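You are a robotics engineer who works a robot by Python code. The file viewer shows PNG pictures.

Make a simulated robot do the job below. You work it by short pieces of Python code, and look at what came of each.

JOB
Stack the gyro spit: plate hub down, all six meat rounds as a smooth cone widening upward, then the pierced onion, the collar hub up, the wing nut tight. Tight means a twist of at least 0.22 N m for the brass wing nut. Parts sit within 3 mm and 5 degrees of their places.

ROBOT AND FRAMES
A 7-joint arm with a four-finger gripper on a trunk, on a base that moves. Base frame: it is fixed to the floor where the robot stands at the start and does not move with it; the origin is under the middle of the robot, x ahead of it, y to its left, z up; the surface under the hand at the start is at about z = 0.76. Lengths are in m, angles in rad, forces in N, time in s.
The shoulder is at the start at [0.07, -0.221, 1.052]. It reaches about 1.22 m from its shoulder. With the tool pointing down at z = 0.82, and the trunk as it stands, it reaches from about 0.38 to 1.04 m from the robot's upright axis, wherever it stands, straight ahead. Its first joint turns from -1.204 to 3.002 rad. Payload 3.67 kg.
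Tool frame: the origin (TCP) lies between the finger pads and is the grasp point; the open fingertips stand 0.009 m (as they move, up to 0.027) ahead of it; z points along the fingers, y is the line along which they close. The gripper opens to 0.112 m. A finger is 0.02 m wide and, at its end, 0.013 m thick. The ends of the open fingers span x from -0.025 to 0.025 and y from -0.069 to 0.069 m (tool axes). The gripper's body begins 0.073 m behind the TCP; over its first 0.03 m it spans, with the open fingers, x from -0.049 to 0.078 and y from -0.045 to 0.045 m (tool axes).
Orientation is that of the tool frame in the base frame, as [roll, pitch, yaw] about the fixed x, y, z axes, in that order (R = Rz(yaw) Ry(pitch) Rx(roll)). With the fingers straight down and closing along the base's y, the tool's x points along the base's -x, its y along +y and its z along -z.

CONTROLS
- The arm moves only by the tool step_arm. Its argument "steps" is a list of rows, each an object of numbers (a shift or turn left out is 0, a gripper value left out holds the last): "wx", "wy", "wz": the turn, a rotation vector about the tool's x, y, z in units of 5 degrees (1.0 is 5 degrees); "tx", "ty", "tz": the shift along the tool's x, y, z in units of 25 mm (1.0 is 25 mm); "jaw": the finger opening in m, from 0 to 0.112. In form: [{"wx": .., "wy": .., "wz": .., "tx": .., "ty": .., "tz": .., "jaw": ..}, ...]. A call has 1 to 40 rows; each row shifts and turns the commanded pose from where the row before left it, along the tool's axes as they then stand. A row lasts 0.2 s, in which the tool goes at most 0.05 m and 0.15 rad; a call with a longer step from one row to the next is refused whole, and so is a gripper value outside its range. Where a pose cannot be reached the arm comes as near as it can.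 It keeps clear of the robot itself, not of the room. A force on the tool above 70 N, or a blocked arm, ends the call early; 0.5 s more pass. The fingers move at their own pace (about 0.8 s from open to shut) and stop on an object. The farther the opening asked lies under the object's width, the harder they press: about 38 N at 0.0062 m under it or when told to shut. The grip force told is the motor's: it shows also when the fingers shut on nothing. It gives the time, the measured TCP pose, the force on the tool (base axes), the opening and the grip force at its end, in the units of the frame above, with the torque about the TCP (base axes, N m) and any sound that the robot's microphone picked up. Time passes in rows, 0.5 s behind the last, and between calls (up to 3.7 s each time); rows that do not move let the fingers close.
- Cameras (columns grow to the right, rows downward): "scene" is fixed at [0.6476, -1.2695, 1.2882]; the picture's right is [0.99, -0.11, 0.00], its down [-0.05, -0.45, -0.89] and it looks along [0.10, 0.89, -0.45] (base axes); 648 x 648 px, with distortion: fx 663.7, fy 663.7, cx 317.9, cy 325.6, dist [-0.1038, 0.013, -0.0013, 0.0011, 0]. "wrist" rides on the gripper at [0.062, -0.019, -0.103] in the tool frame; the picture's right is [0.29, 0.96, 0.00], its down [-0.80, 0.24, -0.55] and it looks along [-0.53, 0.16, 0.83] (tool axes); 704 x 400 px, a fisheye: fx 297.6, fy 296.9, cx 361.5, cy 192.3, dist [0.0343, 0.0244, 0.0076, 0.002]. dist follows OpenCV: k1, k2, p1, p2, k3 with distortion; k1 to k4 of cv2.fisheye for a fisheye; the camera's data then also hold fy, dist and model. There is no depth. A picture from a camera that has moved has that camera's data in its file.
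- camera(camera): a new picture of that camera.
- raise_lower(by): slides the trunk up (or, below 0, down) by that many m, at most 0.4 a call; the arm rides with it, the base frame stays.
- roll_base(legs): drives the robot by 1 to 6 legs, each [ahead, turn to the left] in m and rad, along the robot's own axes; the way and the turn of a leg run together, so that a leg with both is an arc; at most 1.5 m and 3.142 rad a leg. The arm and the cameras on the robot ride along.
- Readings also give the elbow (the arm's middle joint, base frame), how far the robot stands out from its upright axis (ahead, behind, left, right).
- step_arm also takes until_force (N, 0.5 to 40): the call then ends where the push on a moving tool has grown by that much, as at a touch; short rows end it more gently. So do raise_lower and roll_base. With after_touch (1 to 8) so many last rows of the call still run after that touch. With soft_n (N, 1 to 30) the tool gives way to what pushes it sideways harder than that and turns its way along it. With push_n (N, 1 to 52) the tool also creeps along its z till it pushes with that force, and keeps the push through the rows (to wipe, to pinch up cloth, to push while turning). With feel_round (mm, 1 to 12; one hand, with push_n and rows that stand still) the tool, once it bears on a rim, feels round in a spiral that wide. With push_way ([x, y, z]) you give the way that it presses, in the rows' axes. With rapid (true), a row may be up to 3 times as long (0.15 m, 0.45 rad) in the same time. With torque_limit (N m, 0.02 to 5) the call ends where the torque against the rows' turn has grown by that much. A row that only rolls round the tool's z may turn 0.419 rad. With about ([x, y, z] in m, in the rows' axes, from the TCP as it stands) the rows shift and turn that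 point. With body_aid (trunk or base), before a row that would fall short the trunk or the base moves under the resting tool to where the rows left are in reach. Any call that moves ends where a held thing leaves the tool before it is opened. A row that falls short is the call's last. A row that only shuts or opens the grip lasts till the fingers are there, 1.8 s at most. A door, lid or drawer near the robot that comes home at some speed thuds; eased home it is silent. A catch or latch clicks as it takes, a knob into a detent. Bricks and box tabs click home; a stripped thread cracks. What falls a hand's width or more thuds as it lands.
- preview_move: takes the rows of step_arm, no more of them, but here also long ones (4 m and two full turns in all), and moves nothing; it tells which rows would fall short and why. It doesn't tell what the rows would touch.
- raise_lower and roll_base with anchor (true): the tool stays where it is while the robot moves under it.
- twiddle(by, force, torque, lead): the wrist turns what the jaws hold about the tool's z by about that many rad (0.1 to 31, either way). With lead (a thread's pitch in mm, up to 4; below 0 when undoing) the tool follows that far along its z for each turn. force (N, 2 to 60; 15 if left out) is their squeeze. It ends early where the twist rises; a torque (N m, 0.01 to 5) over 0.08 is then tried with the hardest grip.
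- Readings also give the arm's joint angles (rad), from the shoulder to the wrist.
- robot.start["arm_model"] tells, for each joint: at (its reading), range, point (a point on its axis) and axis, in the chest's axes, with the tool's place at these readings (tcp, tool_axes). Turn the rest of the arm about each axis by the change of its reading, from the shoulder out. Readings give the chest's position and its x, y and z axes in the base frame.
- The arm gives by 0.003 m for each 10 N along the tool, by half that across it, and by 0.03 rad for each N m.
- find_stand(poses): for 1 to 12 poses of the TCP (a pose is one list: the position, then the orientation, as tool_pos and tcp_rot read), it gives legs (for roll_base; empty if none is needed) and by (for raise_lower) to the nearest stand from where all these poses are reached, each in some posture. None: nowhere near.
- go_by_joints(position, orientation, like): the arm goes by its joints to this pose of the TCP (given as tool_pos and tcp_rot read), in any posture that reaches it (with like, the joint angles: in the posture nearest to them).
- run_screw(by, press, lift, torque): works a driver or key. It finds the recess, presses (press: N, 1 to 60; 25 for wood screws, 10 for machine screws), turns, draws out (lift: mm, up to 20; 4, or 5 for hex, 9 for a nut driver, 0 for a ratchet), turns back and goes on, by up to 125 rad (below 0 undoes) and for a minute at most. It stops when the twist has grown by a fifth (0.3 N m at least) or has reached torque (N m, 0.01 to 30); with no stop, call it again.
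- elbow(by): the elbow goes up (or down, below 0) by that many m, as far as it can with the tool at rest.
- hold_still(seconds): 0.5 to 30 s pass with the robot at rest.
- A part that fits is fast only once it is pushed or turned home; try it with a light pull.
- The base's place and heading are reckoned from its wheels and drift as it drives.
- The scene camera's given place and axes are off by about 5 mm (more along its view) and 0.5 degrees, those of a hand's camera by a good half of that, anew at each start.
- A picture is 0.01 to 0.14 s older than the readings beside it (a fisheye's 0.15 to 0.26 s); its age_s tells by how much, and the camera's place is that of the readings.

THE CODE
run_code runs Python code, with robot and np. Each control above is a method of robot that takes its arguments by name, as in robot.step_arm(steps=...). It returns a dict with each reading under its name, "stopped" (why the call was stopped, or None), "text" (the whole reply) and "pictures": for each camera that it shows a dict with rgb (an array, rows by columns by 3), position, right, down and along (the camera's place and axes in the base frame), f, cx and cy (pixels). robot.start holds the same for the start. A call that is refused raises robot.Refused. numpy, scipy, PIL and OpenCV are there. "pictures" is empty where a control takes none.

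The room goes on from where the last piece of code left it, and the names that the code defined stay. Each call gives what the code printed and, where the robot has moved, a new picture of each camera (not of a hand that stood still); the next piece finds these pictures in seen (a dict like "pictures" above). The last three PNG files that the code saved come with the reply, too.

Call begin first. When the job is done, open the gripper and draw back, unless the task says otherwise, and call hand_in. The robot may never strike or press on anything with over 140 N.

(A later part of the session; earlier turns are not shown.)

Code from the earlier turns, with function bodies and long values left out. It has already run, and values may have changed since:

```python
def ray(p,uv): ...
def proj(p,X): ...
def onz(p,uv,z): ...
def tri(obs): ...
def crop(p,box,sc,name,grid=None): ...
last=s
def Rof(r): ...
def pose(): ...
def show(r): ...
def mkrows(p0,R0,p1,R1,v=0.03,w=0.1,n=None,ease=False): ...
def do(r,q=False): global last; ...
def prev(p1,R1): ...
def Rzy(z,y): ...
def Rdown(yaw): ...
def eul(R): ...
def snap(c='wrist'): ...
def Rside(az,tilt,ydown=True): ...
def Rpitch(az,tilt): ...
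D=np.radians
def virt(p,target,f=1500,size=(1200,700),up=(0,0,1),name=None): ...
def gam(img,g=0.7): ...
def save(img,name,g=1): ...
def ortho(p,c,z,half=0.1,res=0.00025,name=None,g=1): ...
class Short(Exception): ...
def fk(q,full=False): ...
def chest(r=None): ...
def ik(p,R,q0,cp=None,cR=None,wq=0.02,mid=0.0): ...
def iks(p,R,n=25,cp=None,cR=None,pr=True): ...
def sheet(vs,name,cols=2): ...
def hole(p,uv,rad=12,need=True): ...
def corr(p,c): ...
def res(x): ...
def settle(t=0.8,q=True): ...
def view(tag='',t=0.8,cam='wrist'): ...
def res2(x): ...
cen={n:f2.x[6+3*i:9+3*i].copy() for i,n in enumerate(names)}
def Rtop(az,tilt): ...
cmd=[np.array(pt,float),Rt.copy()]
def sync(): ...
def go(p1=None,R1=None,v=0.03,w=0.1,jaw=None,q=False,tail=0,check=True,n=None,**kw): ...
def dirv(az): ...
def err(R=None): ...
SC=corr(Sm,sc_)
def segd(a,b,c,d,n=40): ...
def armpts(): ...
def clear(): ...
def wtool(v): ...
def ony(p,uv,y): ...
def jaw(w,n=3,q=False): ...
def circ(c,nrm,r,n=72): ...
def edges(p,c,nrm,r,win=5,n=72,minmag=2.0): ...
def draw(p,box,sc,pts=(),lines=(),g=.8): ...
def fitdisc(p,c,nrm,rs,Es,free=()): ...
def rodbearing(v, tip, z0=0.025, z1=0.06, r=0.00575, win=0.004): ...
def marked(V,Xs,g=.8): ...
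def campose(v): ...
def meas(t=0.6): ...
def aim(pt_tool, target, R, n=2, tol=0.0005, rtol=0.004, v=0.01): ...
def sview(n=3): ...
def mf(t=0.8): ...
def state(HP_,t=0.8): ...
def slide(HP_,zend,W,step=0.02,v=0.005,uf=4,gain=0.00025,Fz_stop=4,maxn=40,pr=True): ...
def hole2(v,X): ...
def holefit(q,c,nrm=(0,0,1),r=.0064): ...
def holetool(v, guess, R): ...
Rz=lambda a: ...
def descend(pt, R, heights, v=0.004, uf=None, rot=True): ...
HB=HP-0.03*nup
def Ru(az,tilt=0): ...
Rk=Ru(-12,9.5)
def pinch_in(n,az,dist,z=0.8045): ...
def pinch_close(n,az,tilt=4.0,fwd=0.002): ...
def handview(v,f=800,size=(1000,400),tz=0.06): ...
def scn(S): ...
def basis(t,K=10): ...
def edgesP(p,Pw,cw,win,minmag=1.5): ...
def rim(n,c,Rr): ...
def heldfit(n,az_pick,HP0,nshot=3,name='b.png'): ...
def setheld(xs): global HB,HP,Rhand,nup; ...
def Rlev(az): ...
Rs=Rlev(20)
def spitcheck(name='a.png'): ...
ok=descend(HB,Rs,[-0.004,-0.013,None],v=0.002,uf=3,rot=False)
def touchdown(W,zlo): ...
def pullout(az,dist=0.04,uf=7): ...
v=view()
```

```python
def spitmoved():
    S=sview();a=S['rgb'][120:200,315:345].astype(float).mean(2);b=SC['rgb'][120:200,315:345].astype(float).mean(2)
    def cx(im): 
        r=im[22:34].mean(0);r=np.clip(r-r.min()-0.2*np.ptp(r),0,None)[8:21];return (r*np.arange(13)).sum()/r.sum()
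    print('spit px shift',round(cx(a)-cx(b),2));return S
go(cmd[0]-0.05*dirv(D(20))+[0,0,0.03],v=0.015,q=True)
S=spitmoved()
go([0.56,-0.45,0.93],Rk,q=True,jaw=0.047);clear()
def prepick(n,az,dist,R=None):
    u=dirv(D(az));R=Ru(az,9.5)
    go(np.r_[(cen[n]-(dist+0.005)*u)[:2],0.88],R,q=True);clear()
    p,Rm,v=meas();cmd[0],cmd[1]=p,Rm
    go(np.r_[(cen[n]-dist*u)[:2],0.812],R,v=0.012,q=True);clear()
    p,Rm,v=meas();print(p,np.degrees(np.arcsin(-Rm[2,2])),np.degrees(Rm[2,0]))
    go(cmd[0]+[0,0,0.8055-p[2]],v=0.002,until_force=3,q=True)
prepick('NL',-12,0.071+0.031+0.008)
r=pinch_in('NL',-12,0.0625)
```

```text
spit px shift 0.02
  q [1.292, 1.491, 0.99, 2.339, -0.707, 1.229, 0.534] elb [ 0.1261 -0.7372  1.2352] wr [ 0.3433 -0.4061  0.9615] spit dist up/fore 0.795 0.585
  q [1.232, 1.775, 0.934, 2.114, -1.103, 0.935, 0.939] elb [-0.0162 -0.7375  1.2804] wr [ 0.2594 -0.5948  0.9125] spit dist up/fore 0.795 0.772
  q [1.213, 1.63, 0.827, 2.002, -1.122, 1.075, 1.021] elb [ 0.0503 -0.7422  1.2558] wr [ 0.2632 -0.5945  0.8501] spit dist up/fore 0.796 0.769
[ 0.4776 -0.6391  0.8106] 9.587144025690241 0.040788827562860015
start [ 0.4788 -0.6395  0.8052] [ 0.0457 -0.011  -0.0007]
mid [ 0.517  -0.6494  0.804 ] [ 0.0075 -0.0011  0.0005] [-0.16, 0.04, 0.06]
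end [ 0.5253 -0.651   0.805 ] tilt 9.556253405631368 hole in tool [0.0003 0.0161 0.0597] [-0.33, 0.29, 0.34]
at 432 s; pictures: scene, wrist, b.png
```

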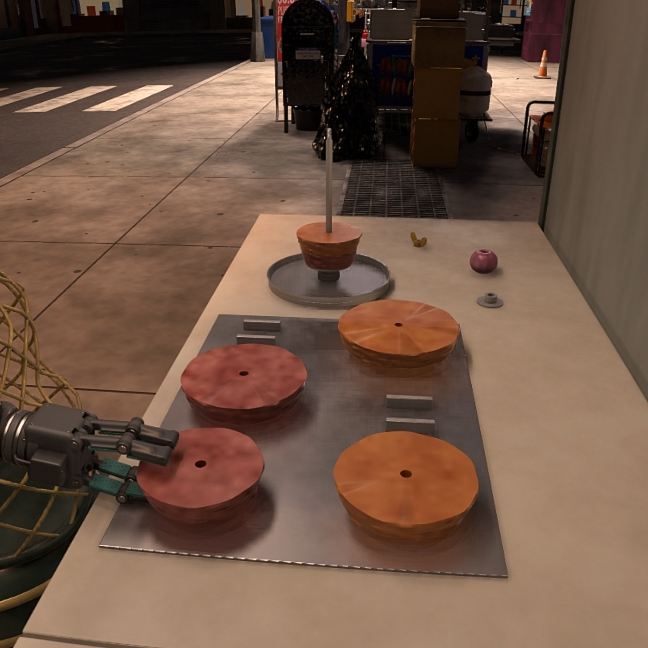

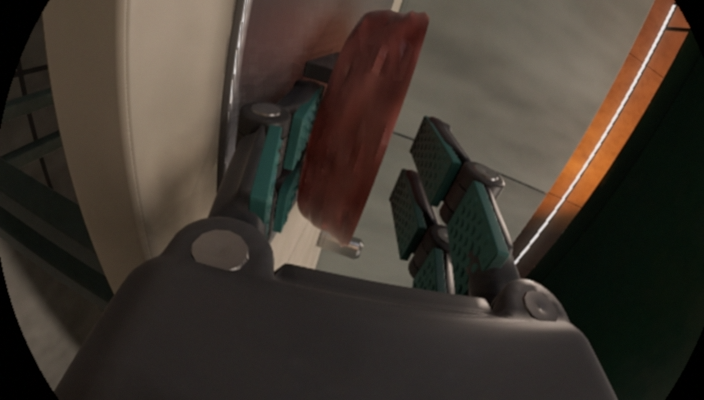

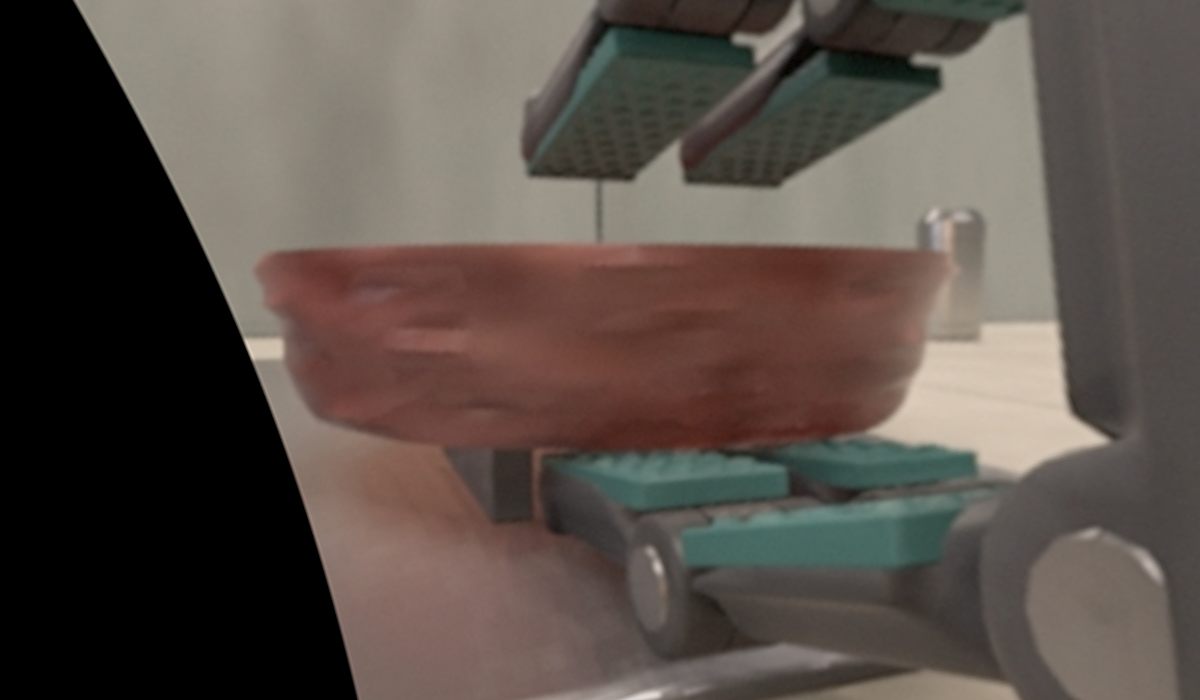

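```python
pv=pinch_close('NL',-12)
if abs(last['width']-0.03)<0.003 and last['mean force'][2]<-3:
    go(cmd[0]+[0.02,0,0.09],Ru(-12,0),v=0.015,q=True)
    go([0.66,-0.68,0.96],Ru(-15,0),v=0.02,q=True);clear()
    x1,i1=heldfit('NL',-12,np.array([0.0005,0.014,0.064]))
    go([0.70,-0.64,0.99],Ru(8,0),v=0.02,q=True);clear()
    x2,i2=heldfit('NL',-12,x1[:3])
    sheet([i1,i2],'b.png');print(last['mean force'],last['torque'])
```

```text
flat [ 0.5229 -0.6511  0.8069] tilt 3.9480765295729054 hole [0.0008 0.0084 0.0635] [-0.06, 0.06, -1.69]
0.0383 [-0.5, 0.7, -3.0] [-0.02, 0.05, 0.03]
shut [ 0.5237 -0.6499  0.8079] 0.0301 37.7 [-0.27, 0.03, 0.26] [0.05, 0.32, 0.01]
up [ 0.5241 -0.6482  0.8336] 0.0301 38.4 [-0.06, 0.07, -4.7] [0.06, 0.29, 0.02]
  q [1.524, 1.59, 0.953, 1.936, -0.89, 0.895, 0.833] elb [ 0.0824 -0.7581  1.2447] wr [ 0.448  -0.6244  0.9616] spit dist up/fore 0.797 0.676
hole in tool [-0.6508 13.9806 67.6097] droop/roll deg [ 1.4494 -0.0685] normal [ 0.0188 -0.0059  0.9998]
  q [1.58, 1.588, 0.988, 1.834, -1.457, 0.571, 1.319] elb [ 0.0854 -0.7567  1.2467] wr [ 0.484  -0.6708  0.991 ] spit dist up/fore 0.797 0.698
hole in tool [-0.3816 13.8076 68.4668] droop/roll deg [1.6426 0.1155] normal [0.0251 0.0044 0.9997]
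[-0.19, 0.09, -4.2] [-0.02, 0.32, 0.02]
at 448 s; pictures: scene, wrist, b.png
```

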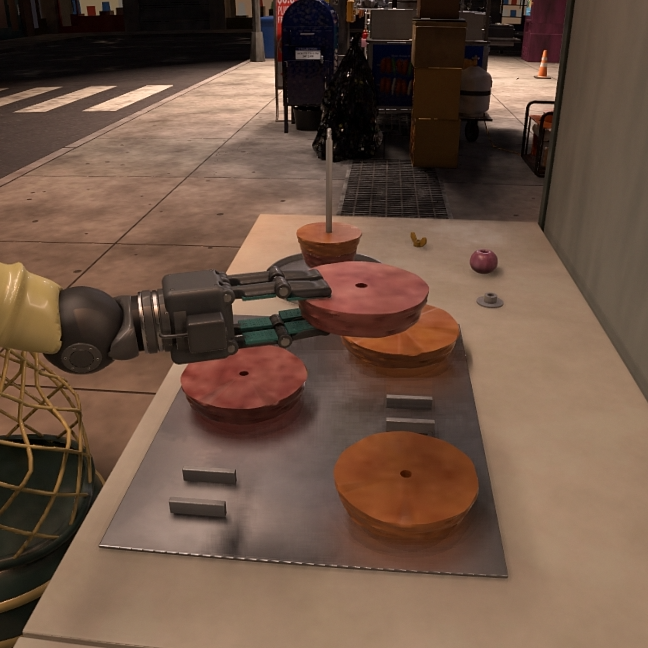

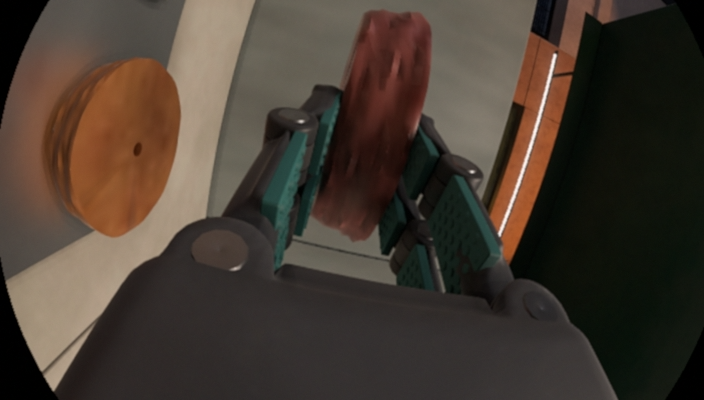

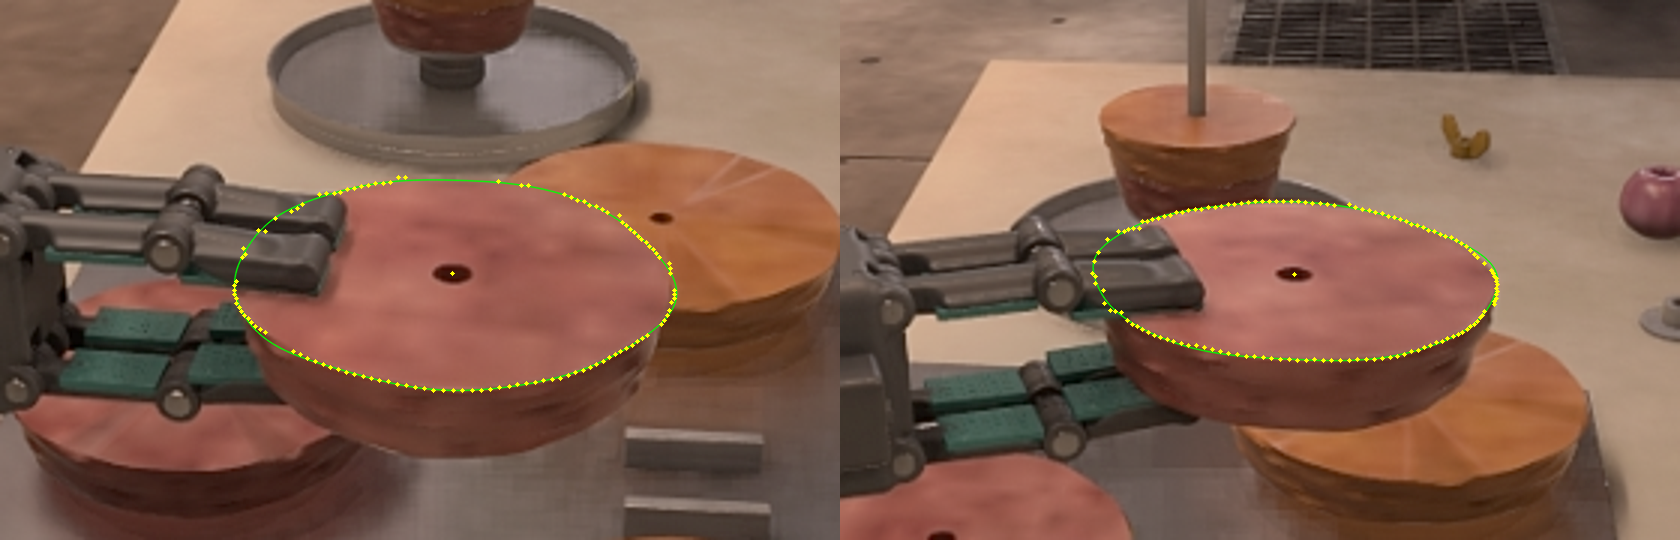

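```python
AXS=np.array([0.8110,-0.0540,1.064]);TIP=AXS.copy()
def tospit(xs):
    global Rs
    setheld(xs)
    go([0.72,-0.32,1.13],Rlev(5),v=0.022,q=True);clear()
    Rs=Rlev(20)
    go(AXS+[0,0,0.04]-Rs@HB,Rs,v=0.02,q=True)
    descend(HB,Rs,[0.027,0.016,0.005,None]);spitcheck()
tospit([x1,x2])
```

```text
q [1.717, 1.304, 1.073, 2.311, -0.447, 0.984, 0.368] elb [ 0.2322 -0.7147  1.2689] wr [ 0.4989 -0.3406  1.1253] spit dist up/fore 0.787 0.428
  at [ 0.2  0.3 43.4] rot [1.9 1.2 0.8] F [-0.16, 0.38, -4.67]
  at [ 2.   1.5 25.5] rot [2.2 1.6 0.6] F [0.08, -0.21, -4.49]
  at [-0.3 -0.6 15.4] rot [2.6 1.2 0.9] F [-0.26, 0.03, -4.51]
  at [ 0.9 -0.3  5. ] rot [2.7 0.7 0.5] F [0.26, 0.0, -4.43]
at 462 s; pictures: scene, wrist, a.png
```

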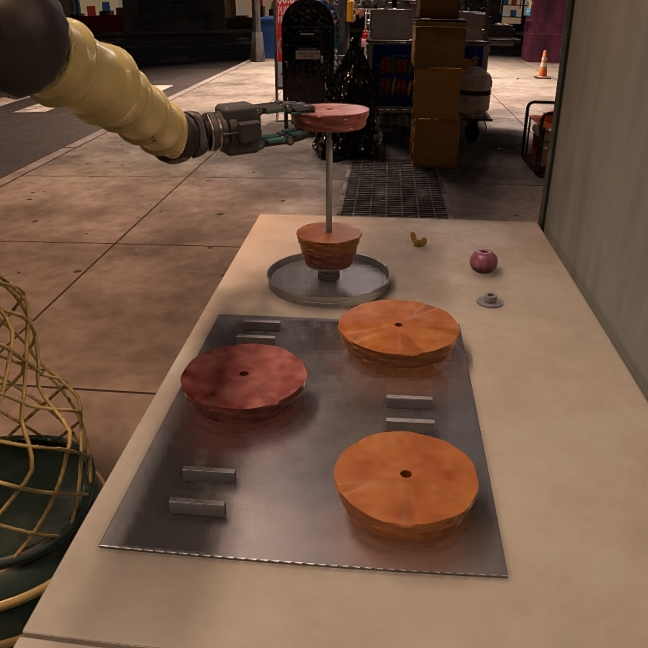

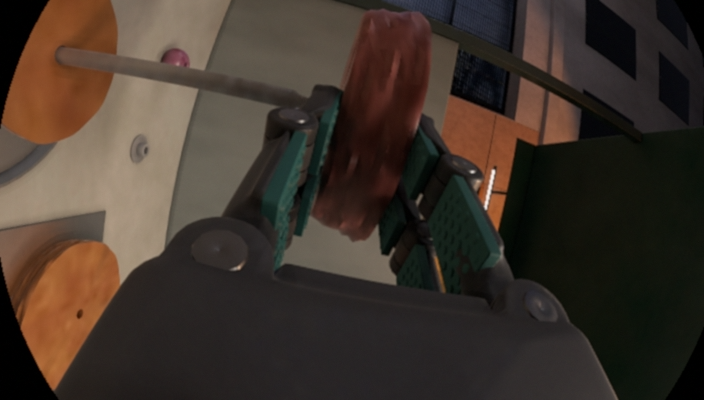

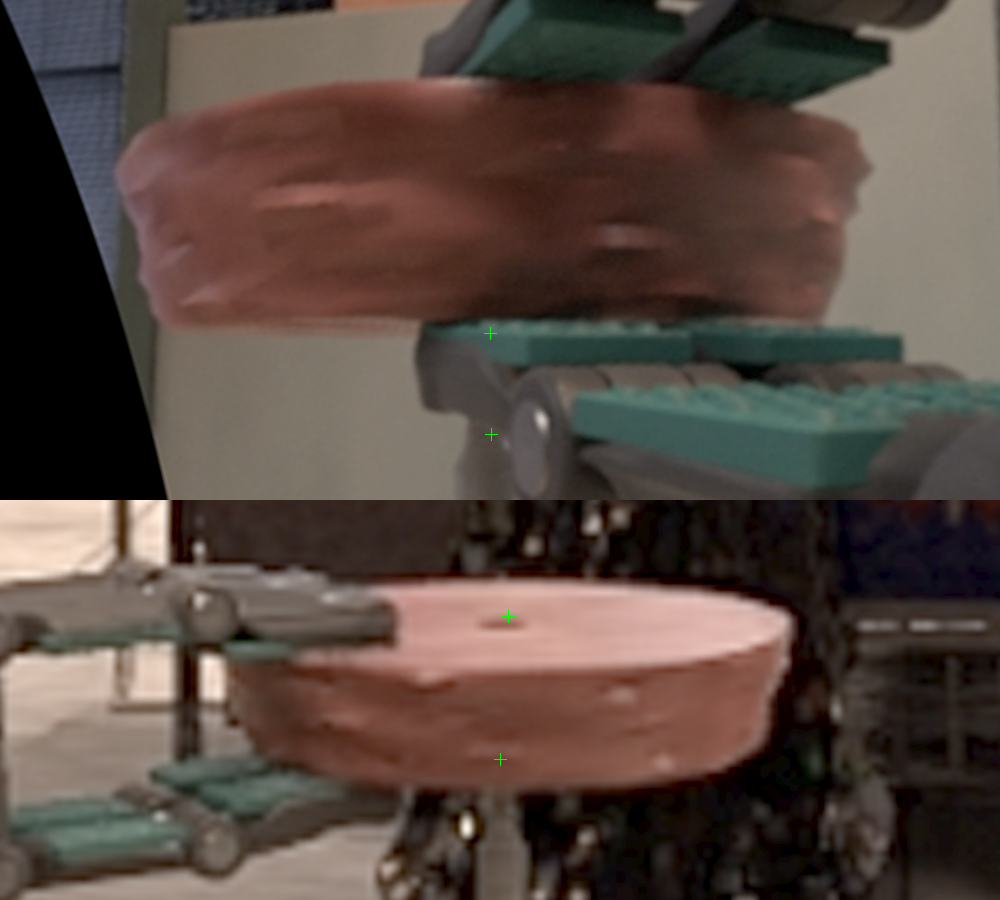

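```python
def thread_slide(W,ztop):
    ok=descend(HB,Rs,[-0.004,-0.013,None],v=0.002,uf=3,rot=False)
    if not ok: return 'no entry'
    zend=ztop+0.0205
    r_=slide(HB,max(1.02,zend),W,step=0.008,v=0.002,uf=5,maxn=10)
    if r_=='there': r_=slide(HB,zend,W,uf=5)
    return r_
def release(az=20,dist=0.04,uf=10,drop=0.0008):
    jaw(0.038,3,q=True);print('loose',last['width'],last['mean force'],last['torque'])
    u=dirv(D(az));p0=pose()[0]
    for i in range(9):
        r=go(cmd[0]-0.008*u-[0,0,drop*(i<3)],v=0.002,until_force=uf,q=True);p=pose()[0];print('  out',round((p0-p)@u*1000,1),'z',p[2],r['force'],r['torque'],[l for l in r['text'].split('\n') if 'sound' in l or 'heard' in l])
        if r['stopped'] or (p0-p)@u>dist: break
    v=view();save(handview(v,f=700,size=(1000,600))['rgb'],'a.png',.7)
    return r
r_=thread_slide(4.5,0.8675);print(r_)
if r_=='there': release(dist=0.036)
```

```text
at [ 0.8 -0.3  5.1] rot [2.8 0.8 0.5] F [-0.16, 0.05, -4.26]
  at [ 0.5  1.1 -3.5] rot [2.9 1.7 1.5] F [-0.13, -0.29, -4.26]
  at [ -1.7   0.4 -14.4] rot [2.4 0.9 0.4] F [0.26, -0.36, -4.33]
   [  -0.9    0.3 1042.1] F [ 0.51  0.65 -3.42] T [-0.08, 0.19, -0.01] elb 1.2464 
   [  -0.7    1.2 1040.8] F [ 1.    2.57 -5.21] T [-0.1, 0.33, 0.14] elb 1.246 STOP
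   [  -1.3    1.1 1037.7] F [ 1.43  3.1  -5.98] T [-0.1, 0.28, 0.21] elb 1.2456 STOP
   [   0.     0.5 1032.3] F [-1.72  2.15 -4.02] T [-0.1, 0.26, 0.17] elb 1.2404 
   [   1.3    0.5 1022. ] F [-0.41  1.4  -3.48] T [-0.04, 0.29, 0.15] elb 1.2366 
   [  -0.3    1.3 1020.8] F [ 0.12 -0.06 -4.98] T [-0.1, 0.26, 0.01] elb 1.2353 
   [  -0.5    0.9 1000.7] F [ 1.98 -1.56 -3.73] T [-0.06, 0.33, -0.11] elb 1.2237 
   [ -0.2   1.4 983.5] F [ 1.85  0.9  -4.25] T [-0.1, 0.26, 0.02] elb 1.2157 
   [  0.2   1.9 961.3] F [-0.9  -1.08 -4.62] T [-0.12, 0.3, -0.06] elb 1.2037 
   [  0.2   1.3 942.9] F [-0.19  1.07 -4.61] T [-0.02, 0.27, 0.06] elb 1.1916 
   [  0.2   0.7 922.5] F [-1.36  2.12 -3.33] T [-0.05, 0.26, 0.18] elb 1.1757 
   [  0.1   1.7 901.2] F [ 0.28  0.25 -4.72] T [-0.12, 0.31, 0.0] elb 1.1644 
   [ -0.1   1.5 888.2] F [ 0.88 -0.68 -4.36] T [-0.11, 0.29, -0.08] elb 1.1599 
there
loose 0.0376 [0.1, -0.84, -0.4] [-0.13, 0.25, -0.03]
  out 6.5 z 0.9016 [0.6, 1.0, -3.0] [-0.07, 0.02, -0.01] []
  out 15.8 z 0.8999 [2.0, 1.0, -3.6] [-0.07, 0.04, 0.02] []
  out 24.7 z 0.8986 [1.2, 0.6, -2.9] [0.04, 0.1, 0.05] []
  out 32.9 z 0.9002 [-0.6, -0.2, -0.2] [-0.03, 0.0, 0.03] []
  out 41.0 z 0.8989 [-0.2, 0.6, 0.3] [0.0, -0.01, -0.04] []
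at 499 s; pictures: scene, wrist, a.png
```

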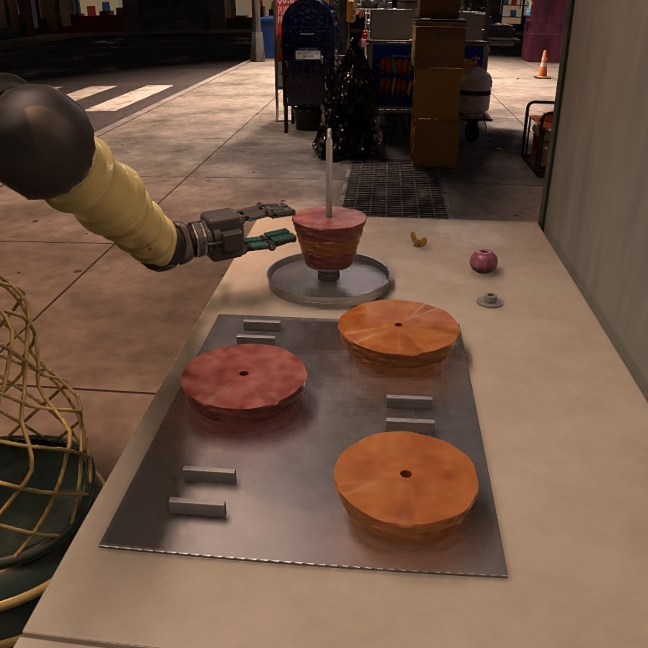

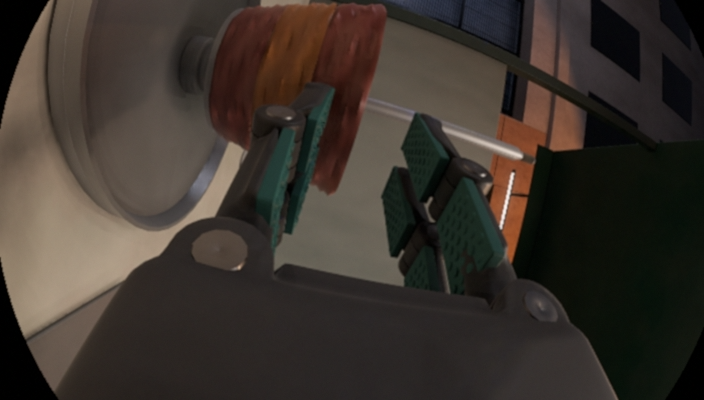

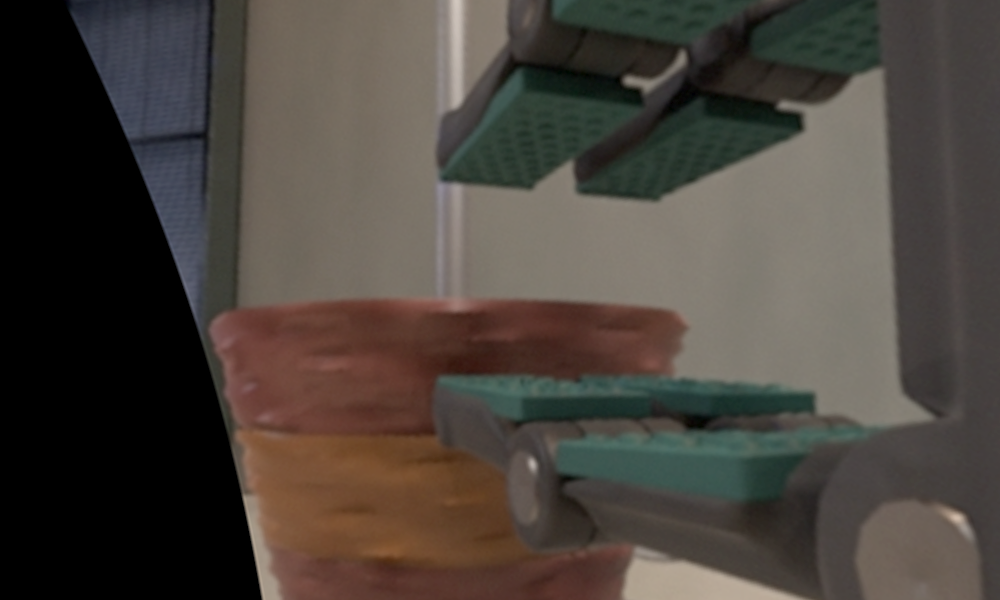

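```python
go(cmd[0]-0.04*dirv(D(20))+[0,0,0.03],v=0.015,q=True)
S=spitmoved()
go([0.66,-0.45,0.95],Ru(5,9.5),q=True,jaw=0.047);clear()
go([0.70,-0.72,0.93],Ru(25,9.5),q=True);clear()
u=dirv(D(35));go(np.r_[(cen['NR']-0.123*u)[:2],0.86],Ru(35,9.5),q=True,v=0.02);clear()
```

```text
spit px shift 0.06
  q [1.646, 1.485, 0.831, 2.178, -0.763, 0.768, 0.609] elb [ 0.1361 -0.7366  1.2469] wr [ 0.4407 -0.4673  0.9893] spit dist up/fore 0.793 0.555
  q [1.726, 1.555, 0.829, 1.553, -2.424, 0.572, 2.243] elb [ 0.1024 -0.772   1.2368] wr [ 0.5022 -0.8049  0.9707] spit dist up/fore 0.8 0.812
  q [1.501, 1.337, 0.789, 1.14, -2.407, 1.016, 2.323] elb [ 0.2067 -0.7542  1.2211] wr [ 0.5299 -0.9036  0.8973] spit dist up/fore 0.801 0.889
at 508 s; pictures: scene, wrist
```

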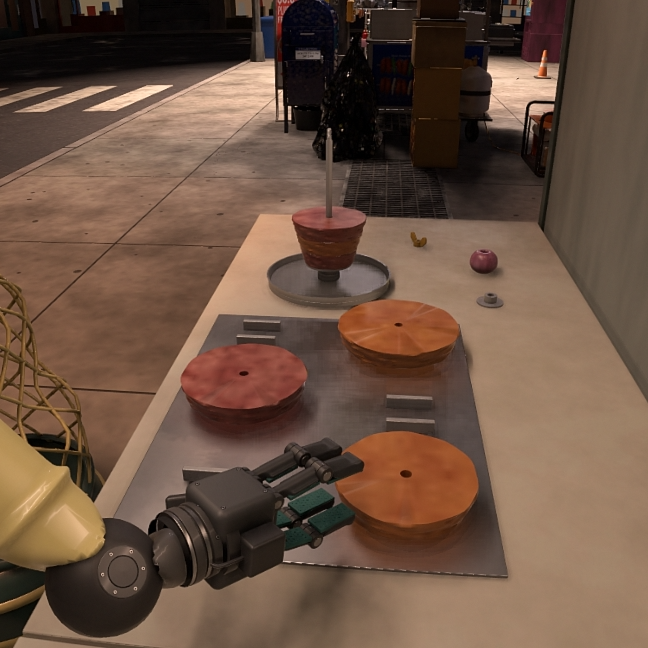

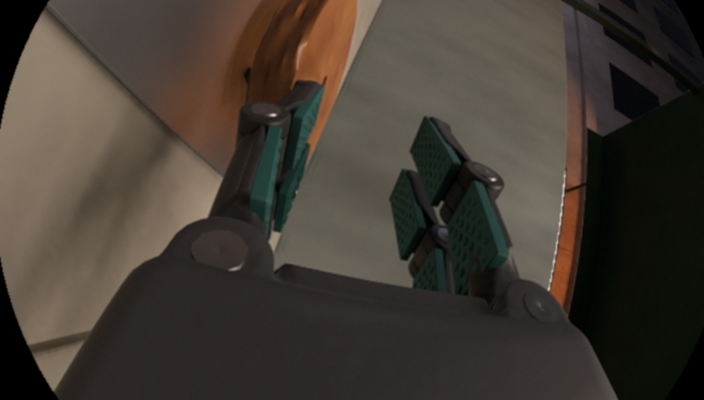

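```python
prepick('NR',35,0.079+0.031+0.006)
r=pinch_in('NR',35,0.0695)
```

```text
q [1.571, 1.368, 0.775, 1.183, -2.456, 0.976, 2.354] elb [ 0.1924 -0.759   1.2312] wr [ 0.5308 -0.9007  0.9195] spit dist up/fore 0.802 0.889
  q [1.361, 1.239, 0.796, 1.021, -2.288, 1.1, 2.271] elb [ 0.2467 -0.7353  1.195 ] wr [ 0.5375 -0.9022  0.8496] spit dist up/fore 0.795 0.872
[ 0.7164 -0.7765  0.8111] 9.44693362606165 0.08251095820717773
start [ 0.7172 -0.7767  0.804 ] [0.0371 0.0288 0.0005]
mid [ 0.7468 -0.7536  0.8032] [0.0075 0.0057 0.0013] [0.12, -0.21, -0.03]
end [ 0.7525 -0.7462  0.8048] tilt 9.538673505617853 hole in tool [-0.0023  0.0175  0.068 ] [0.05, 0.13, -0.2]
at 521 s; pictures: scene, wrist, b.png
```

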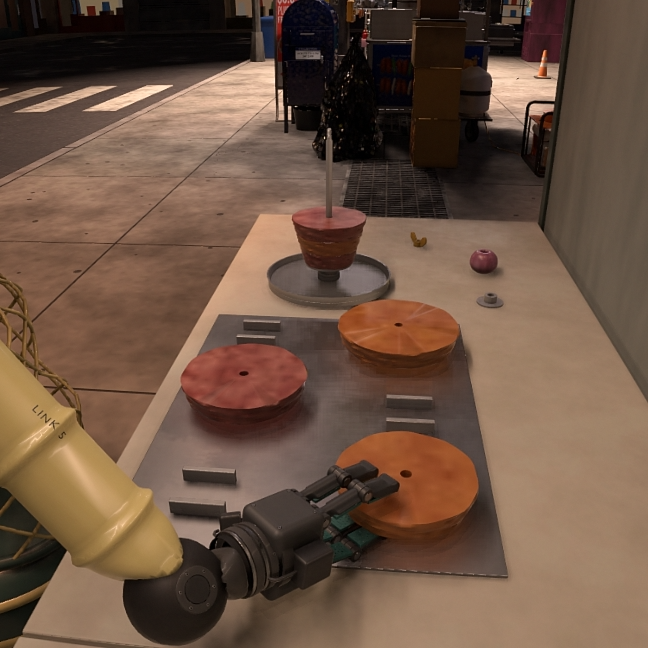

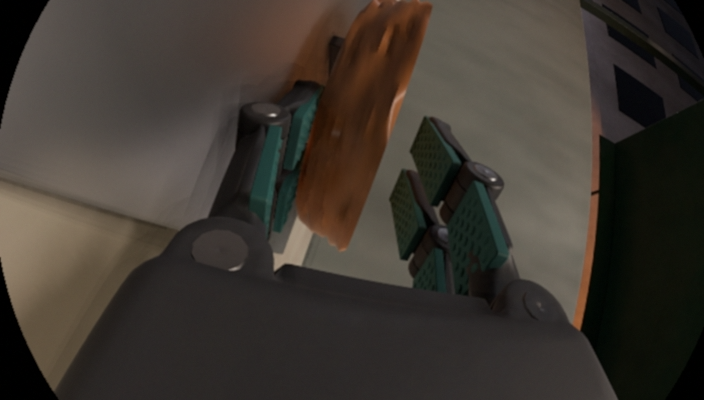

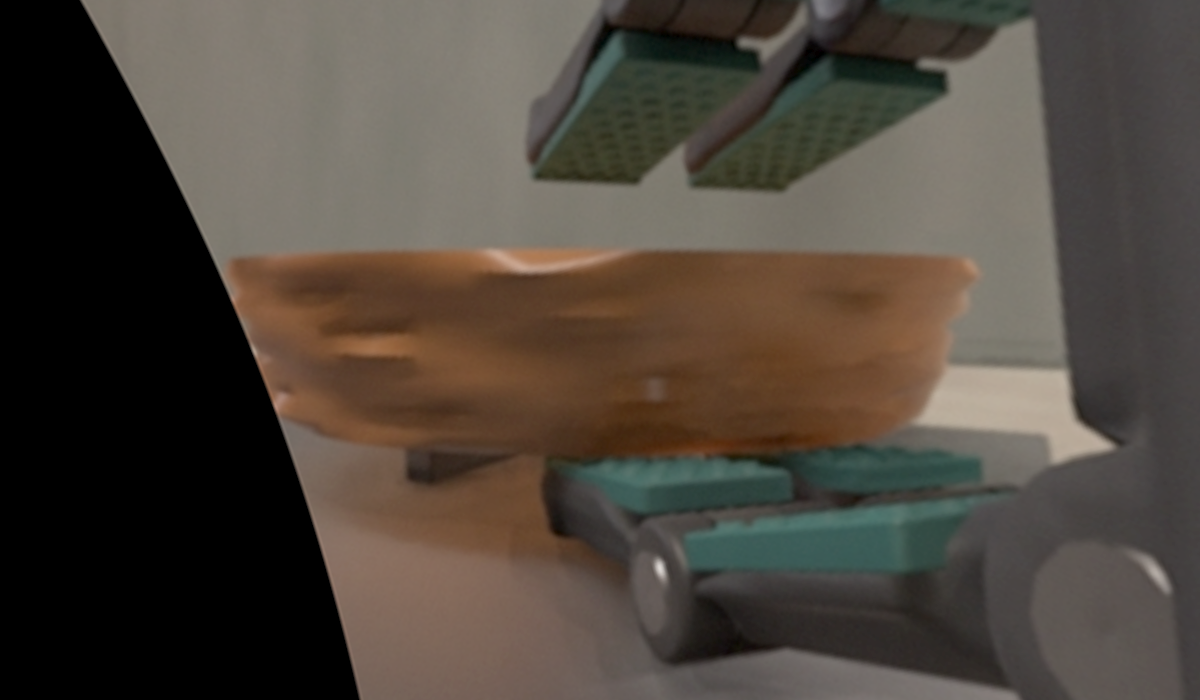

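```python
pv=pinch_close('NR',35,tilt=4.5,fwd=0.003)
if abs(last['width']-0.03)<0.003 and last['mean force'][2]<-4:
    go(cmd[0]+[0.0,0,0.08],Ru(35,2),v=0.015,q=True);clear()
    go([0.70,-0.64,0.99],Ru(8,0),v=0.02,w=0.06,q=True);clear()
    x1,i1=heldfit('NR',35,np.array([-0.002,0.014,0.074]))
    go([0.66,-0.64,0.96],Ru(-15,0),v=0.02,q=True);clear()
    x2,i2=heldfit('NR',35,x1[:3])
    sheet([i1,i2],'b.png');print(last['mean force'],last['torque'])
```

```text
flat [ 0.7526 -0.7466  0.8071] tilt 4.5647491057348315 hole [-0.0026  0.0092  0.0696] [-0.6, -0.43, -2.4]
0.0384 [-0.6, -0.6, -3.2] [-0.04, 0.06, -0.03]
shut [ 0.7538 -0.7463  0.8084] 0.03 37.9 [-0.03, 0.14, 0.16] [-0.11, 0.22, 0.04]
up [ 0.7539 -0.7461  0.8334] 0.03 38.2 [0.02, -0.1, -5.59] [-0.22, 0.35, 0.01]
  q [1.597, 1.318, 0.78, 1.203, -2.334, 1.005, 2.299] elb [ 0.219  -0.7587  1.2269] wr [ 0.5745 -0.8724  0.923 ] spit dist up/fore 0.801 0.852
  q [1.674, 1.602, 0.913, 1.859, -1.447, 0.548, 1.292] elb [ 0.0794 -0.7687  1.2362] wr [ 0.4823 -0.6735  0.9906] spit dist up/fore 0.798 0.701
hole in tool [-2.0263 14.0457 73.5221] droop/roll deg [1.2896 0.0281] normal [0.0259 0.0021 0.9997]
  q [1.628, 1.567, 0.836, 1.984, -0.838, 0.944, 0.778] elb [ 0.0934 -0.7467  1.2454] wr [ 0.4465 -0.5847  0.9612] spit dist up/fore 0.795 0.644
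hole in tool [-2.0102 14.2392 74.2882] droop/roll deg [ 1.0164 -0.0268] normal [ 0.0244 -0.0079  0.9997]
[-0.01, 0.04, -5.79] [0.08, 0.41, 0.01]
at 536 s; pictures: scene, wrist, b.png
```

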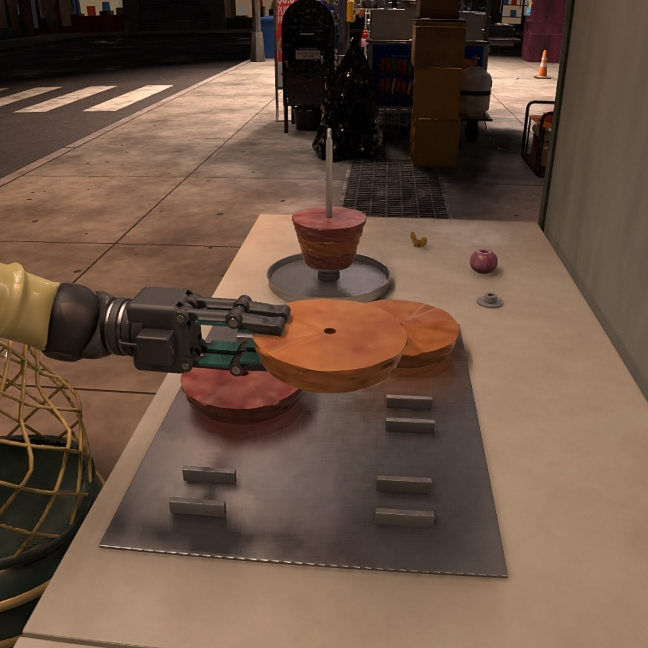

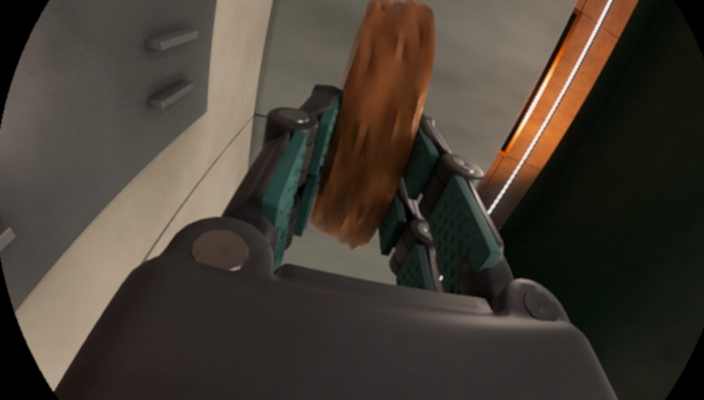

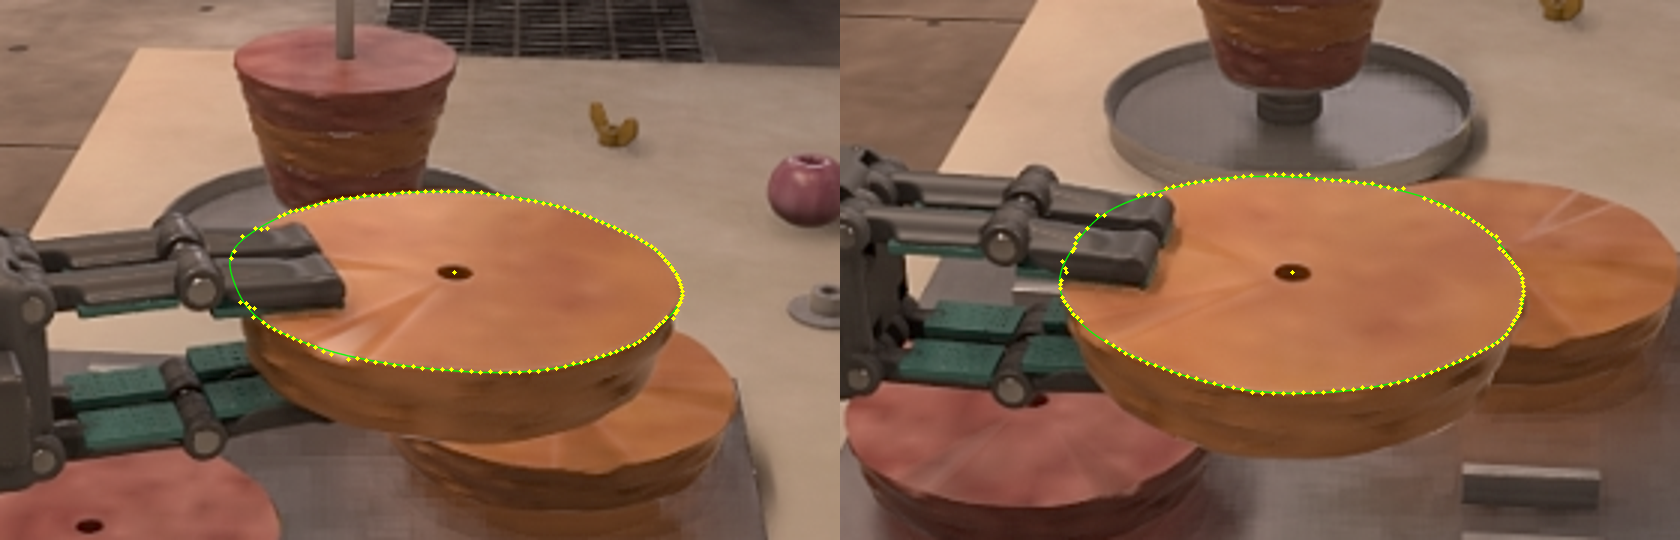

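```python
AXS=np.array([0.8109,-0.0535,1.064]);TIP=AXS.copy()
tospit([x1,x2])
```

```text
q [1.847, 1.293, 0.939, 2.316, -0.44, 0.986, 0.396] elb [ 0.2336 -0.7131  1.2808] wr [ 0.4973 -0.3423  1.1239] spit dist up/fore 0.786 0.43
  at [-1.5 -1.9 37.8] rot [ 3.6 -3.1 -0.9] F [-0.41, -0.05, -5.39]
  at [ 1.4 -0.8 26.8] rot [-0.3 -4.9 -2.2] F [-0.02, -0.16, -5.61]
  at [-1.3 -0.2 15. ] rot [-0.5 -5.3 -3.4] F [0.31, 0.03, -5.83]
  at [0.7 0.  6.1] rot [-2.   1.4 -2. ] F [-0.31, -0.22, -5.84]
at 550 s; pictures: scene, wrist, a.png
```

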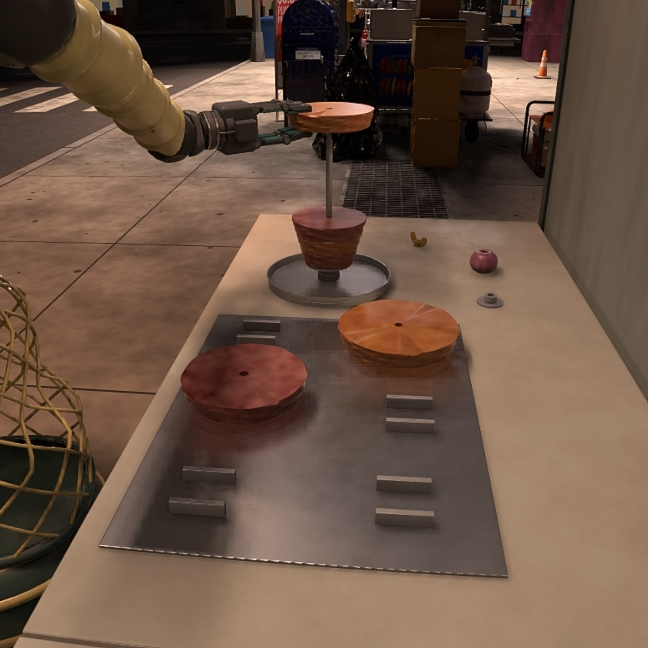

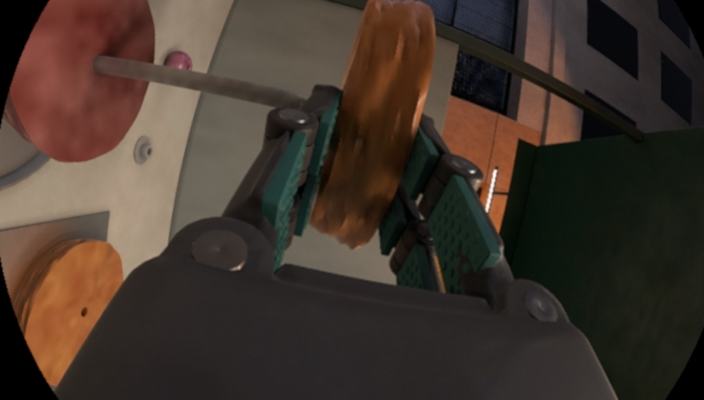

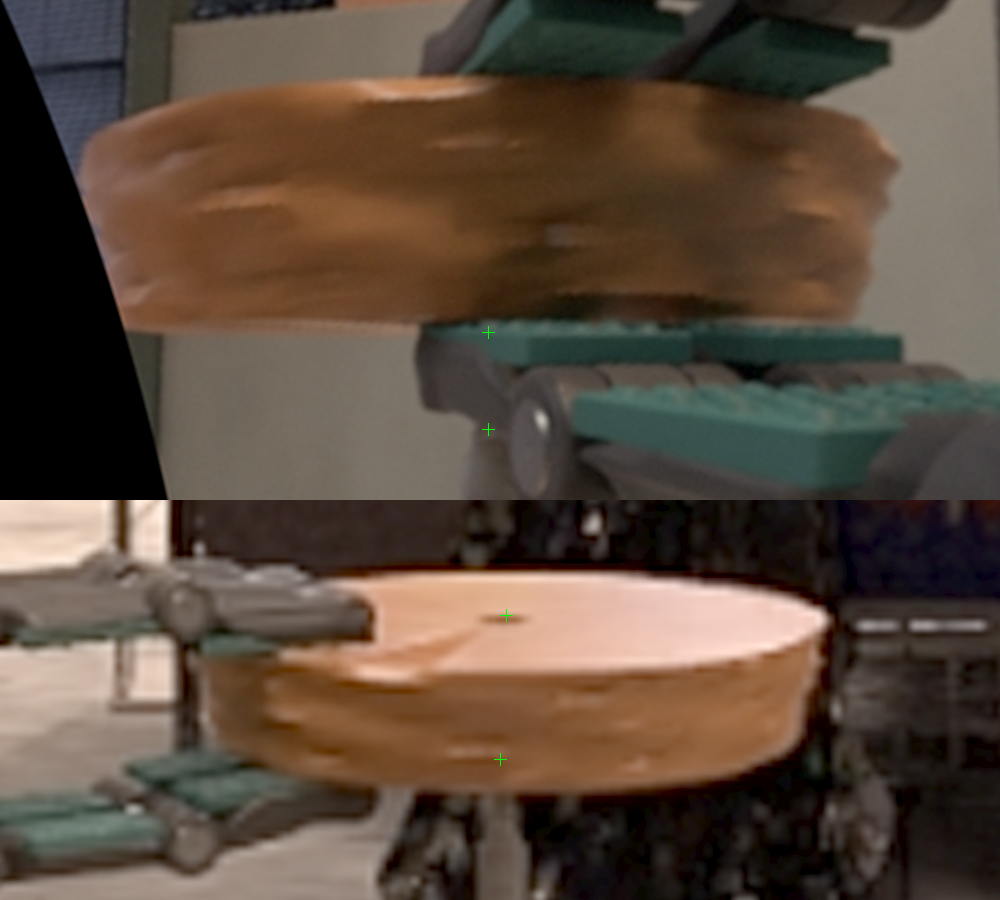

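```python
r_=thread_slide(5.7,0.8975);print(r_)
if r_=='there': release(dist=0.038)
```

```text
at [0.7 0.  6.1] rot [-2.   1.4 -2. ] F [-0.25, 0.26, -5.61]
  at [-0.5 -0.2 -4.2] rot [-1.9 -0.2 -1.5] F [0.0, -0.08, -5.87]
  at [  0.4   0.3 -13.7] rot [-2.2  1.  -2. ] F [0.17, -0.13, -5.3]
   [   1.1    1.1 1043.6] F [-0.07  0.03 -5.68] T [-0.13, 0.37, 0.02] elb 1.2746 
   [  -0.8    1.7 1036.7] F [-1.17 -0.72 -5.75] T [-0.11, 0.39, -0.03] elb 1.267 
   [  -0.5    0.  1027.9] F [ 0.13  0.12 -5.79] T [-0.13, 0.36, 0.02] elb 1.266 
   [   0.7   -0.  1020.2] F [-0.19  0.23 -5.44] T [-0.12, 0.38, -0.03] elb 1.2601 
   [   0.     0.1 1000. ] F [-0.75  0.41 -5.36] T [-0.13, 0.39, 0.05] elb 1.2491 
   [  1.1   0.6 992.1] F [-0.26 -0.46 -5.57] T [-0.13, 0.36, -0.02] elb 1.2426 STOP
   [ -0.9   1.7 972. ] F [ 0.51 -1.86 -5.58] T [-0.1, 0.46, -0.12] elb 1.2301 
   [ -0.5  -0.4 950.3] F [ 1.18 -0.53 -5.26] T [-0.1, 0.42, -0.06] elb 1.2193 
   [ -0.3   0.7 930.6] F [-0.67  1.36 -6.05] T [-0.11, 0.44, 0.11] elb 1.2066 
   [  0.5  -0.5 919.3] F [-0.04  1.75 -5.22] T [-0.15, 0.46, 0.08] elb 1.1993 
   [  0.6  -0.3 918.2] F [-0.06 -0.48 -5.6 ] T [-0.1, 0.41, -0.02] elb 1.1995 
there
loose 0.0372 [-0.43, -0.35, -0.34] [-0.18, 0.25, 0.0]
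t 578.2 pos [0.735, -0.0785, 0.933] rot [1.552, 0.007, 1.921] F [-4.5, -1.9, 2.0] T [-0.15, 0.14, 0.01] w 0.0374 g 0.1 stop stopped in row 5: the force on the tool changed by as much as was asked; the commanded pose now lies on the row's line, as far along as the tool got
   > joints allow a turn about the tool's z of: [3.665, -4.712]
   > stopped in row 5: the force on the tool changed by as much as was asked; the commanded pose now lies on the row's line, as far along as the tool got
  out 6.2 z 0.933 [-4.5, -1.9, 2.0] [-0.15, 0.14, 0.01] []
at 579 s; pictures: scene, wrist, a.png
```

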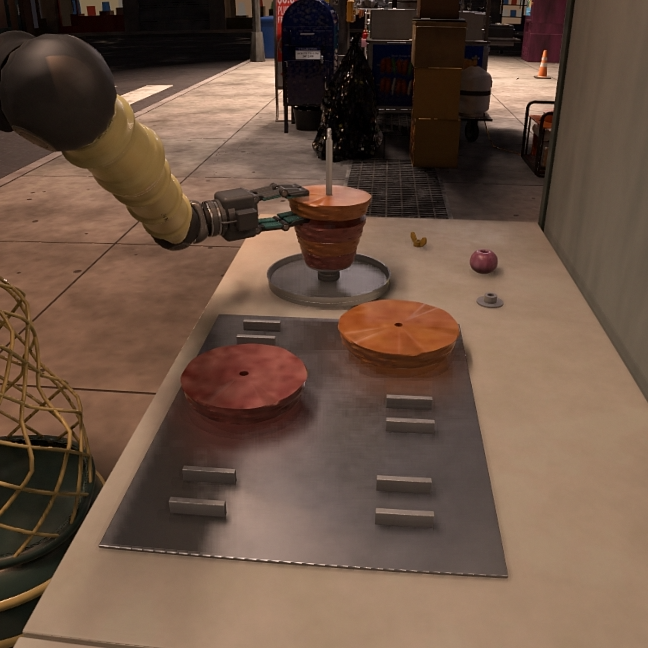

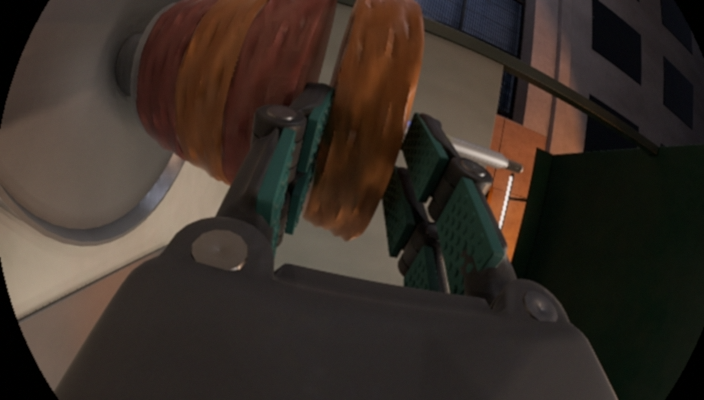

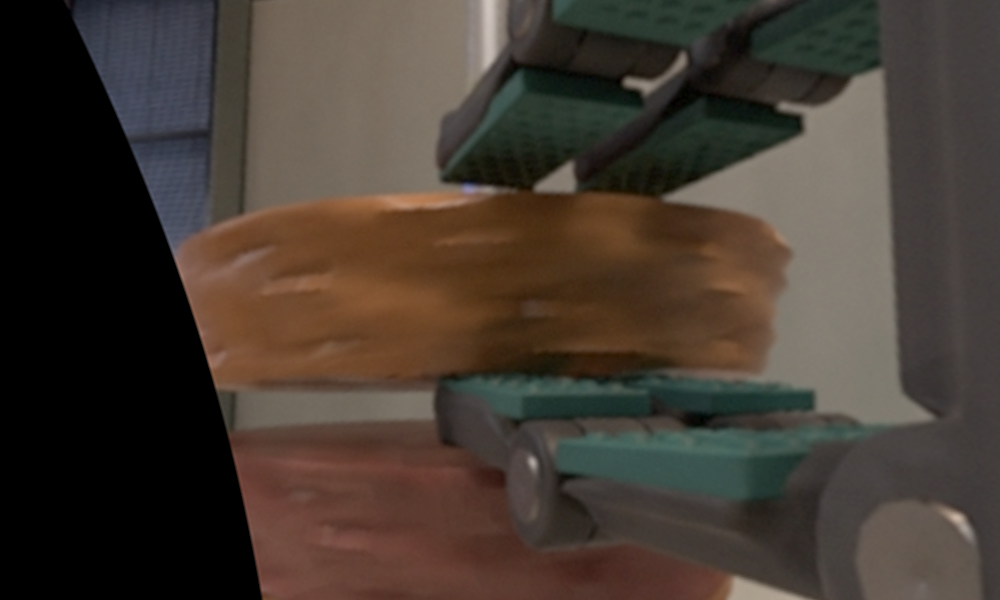

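```python
settle(1.5,q=False)
S=spitmoved();p,R=pose()
V=virt(S,p+0.02*R[:,2]-[0,0,.01],f=6000,size=(1200,600));save(V['rgb'],'b.png',.6)
v=view(t=0);save(handview(v,f=1500,size=(1300,700),tz=0.03)['rgb'],'a.png',.6)
```

```text
t 580.5 pos [0.7351, -0.0784, 0.9329] rot [1.552, 0.007, 1.919] F [-4.5, -2.2, 4.4] T [-0.18, 0.18, 0.02] w 0.0375 g 0.0 stop None
   > mean force: [-5.26, -1.7, 4.02]
spit px shift 0.02
at 581 s; pictures: scene, wrist, b.png, a.png
```

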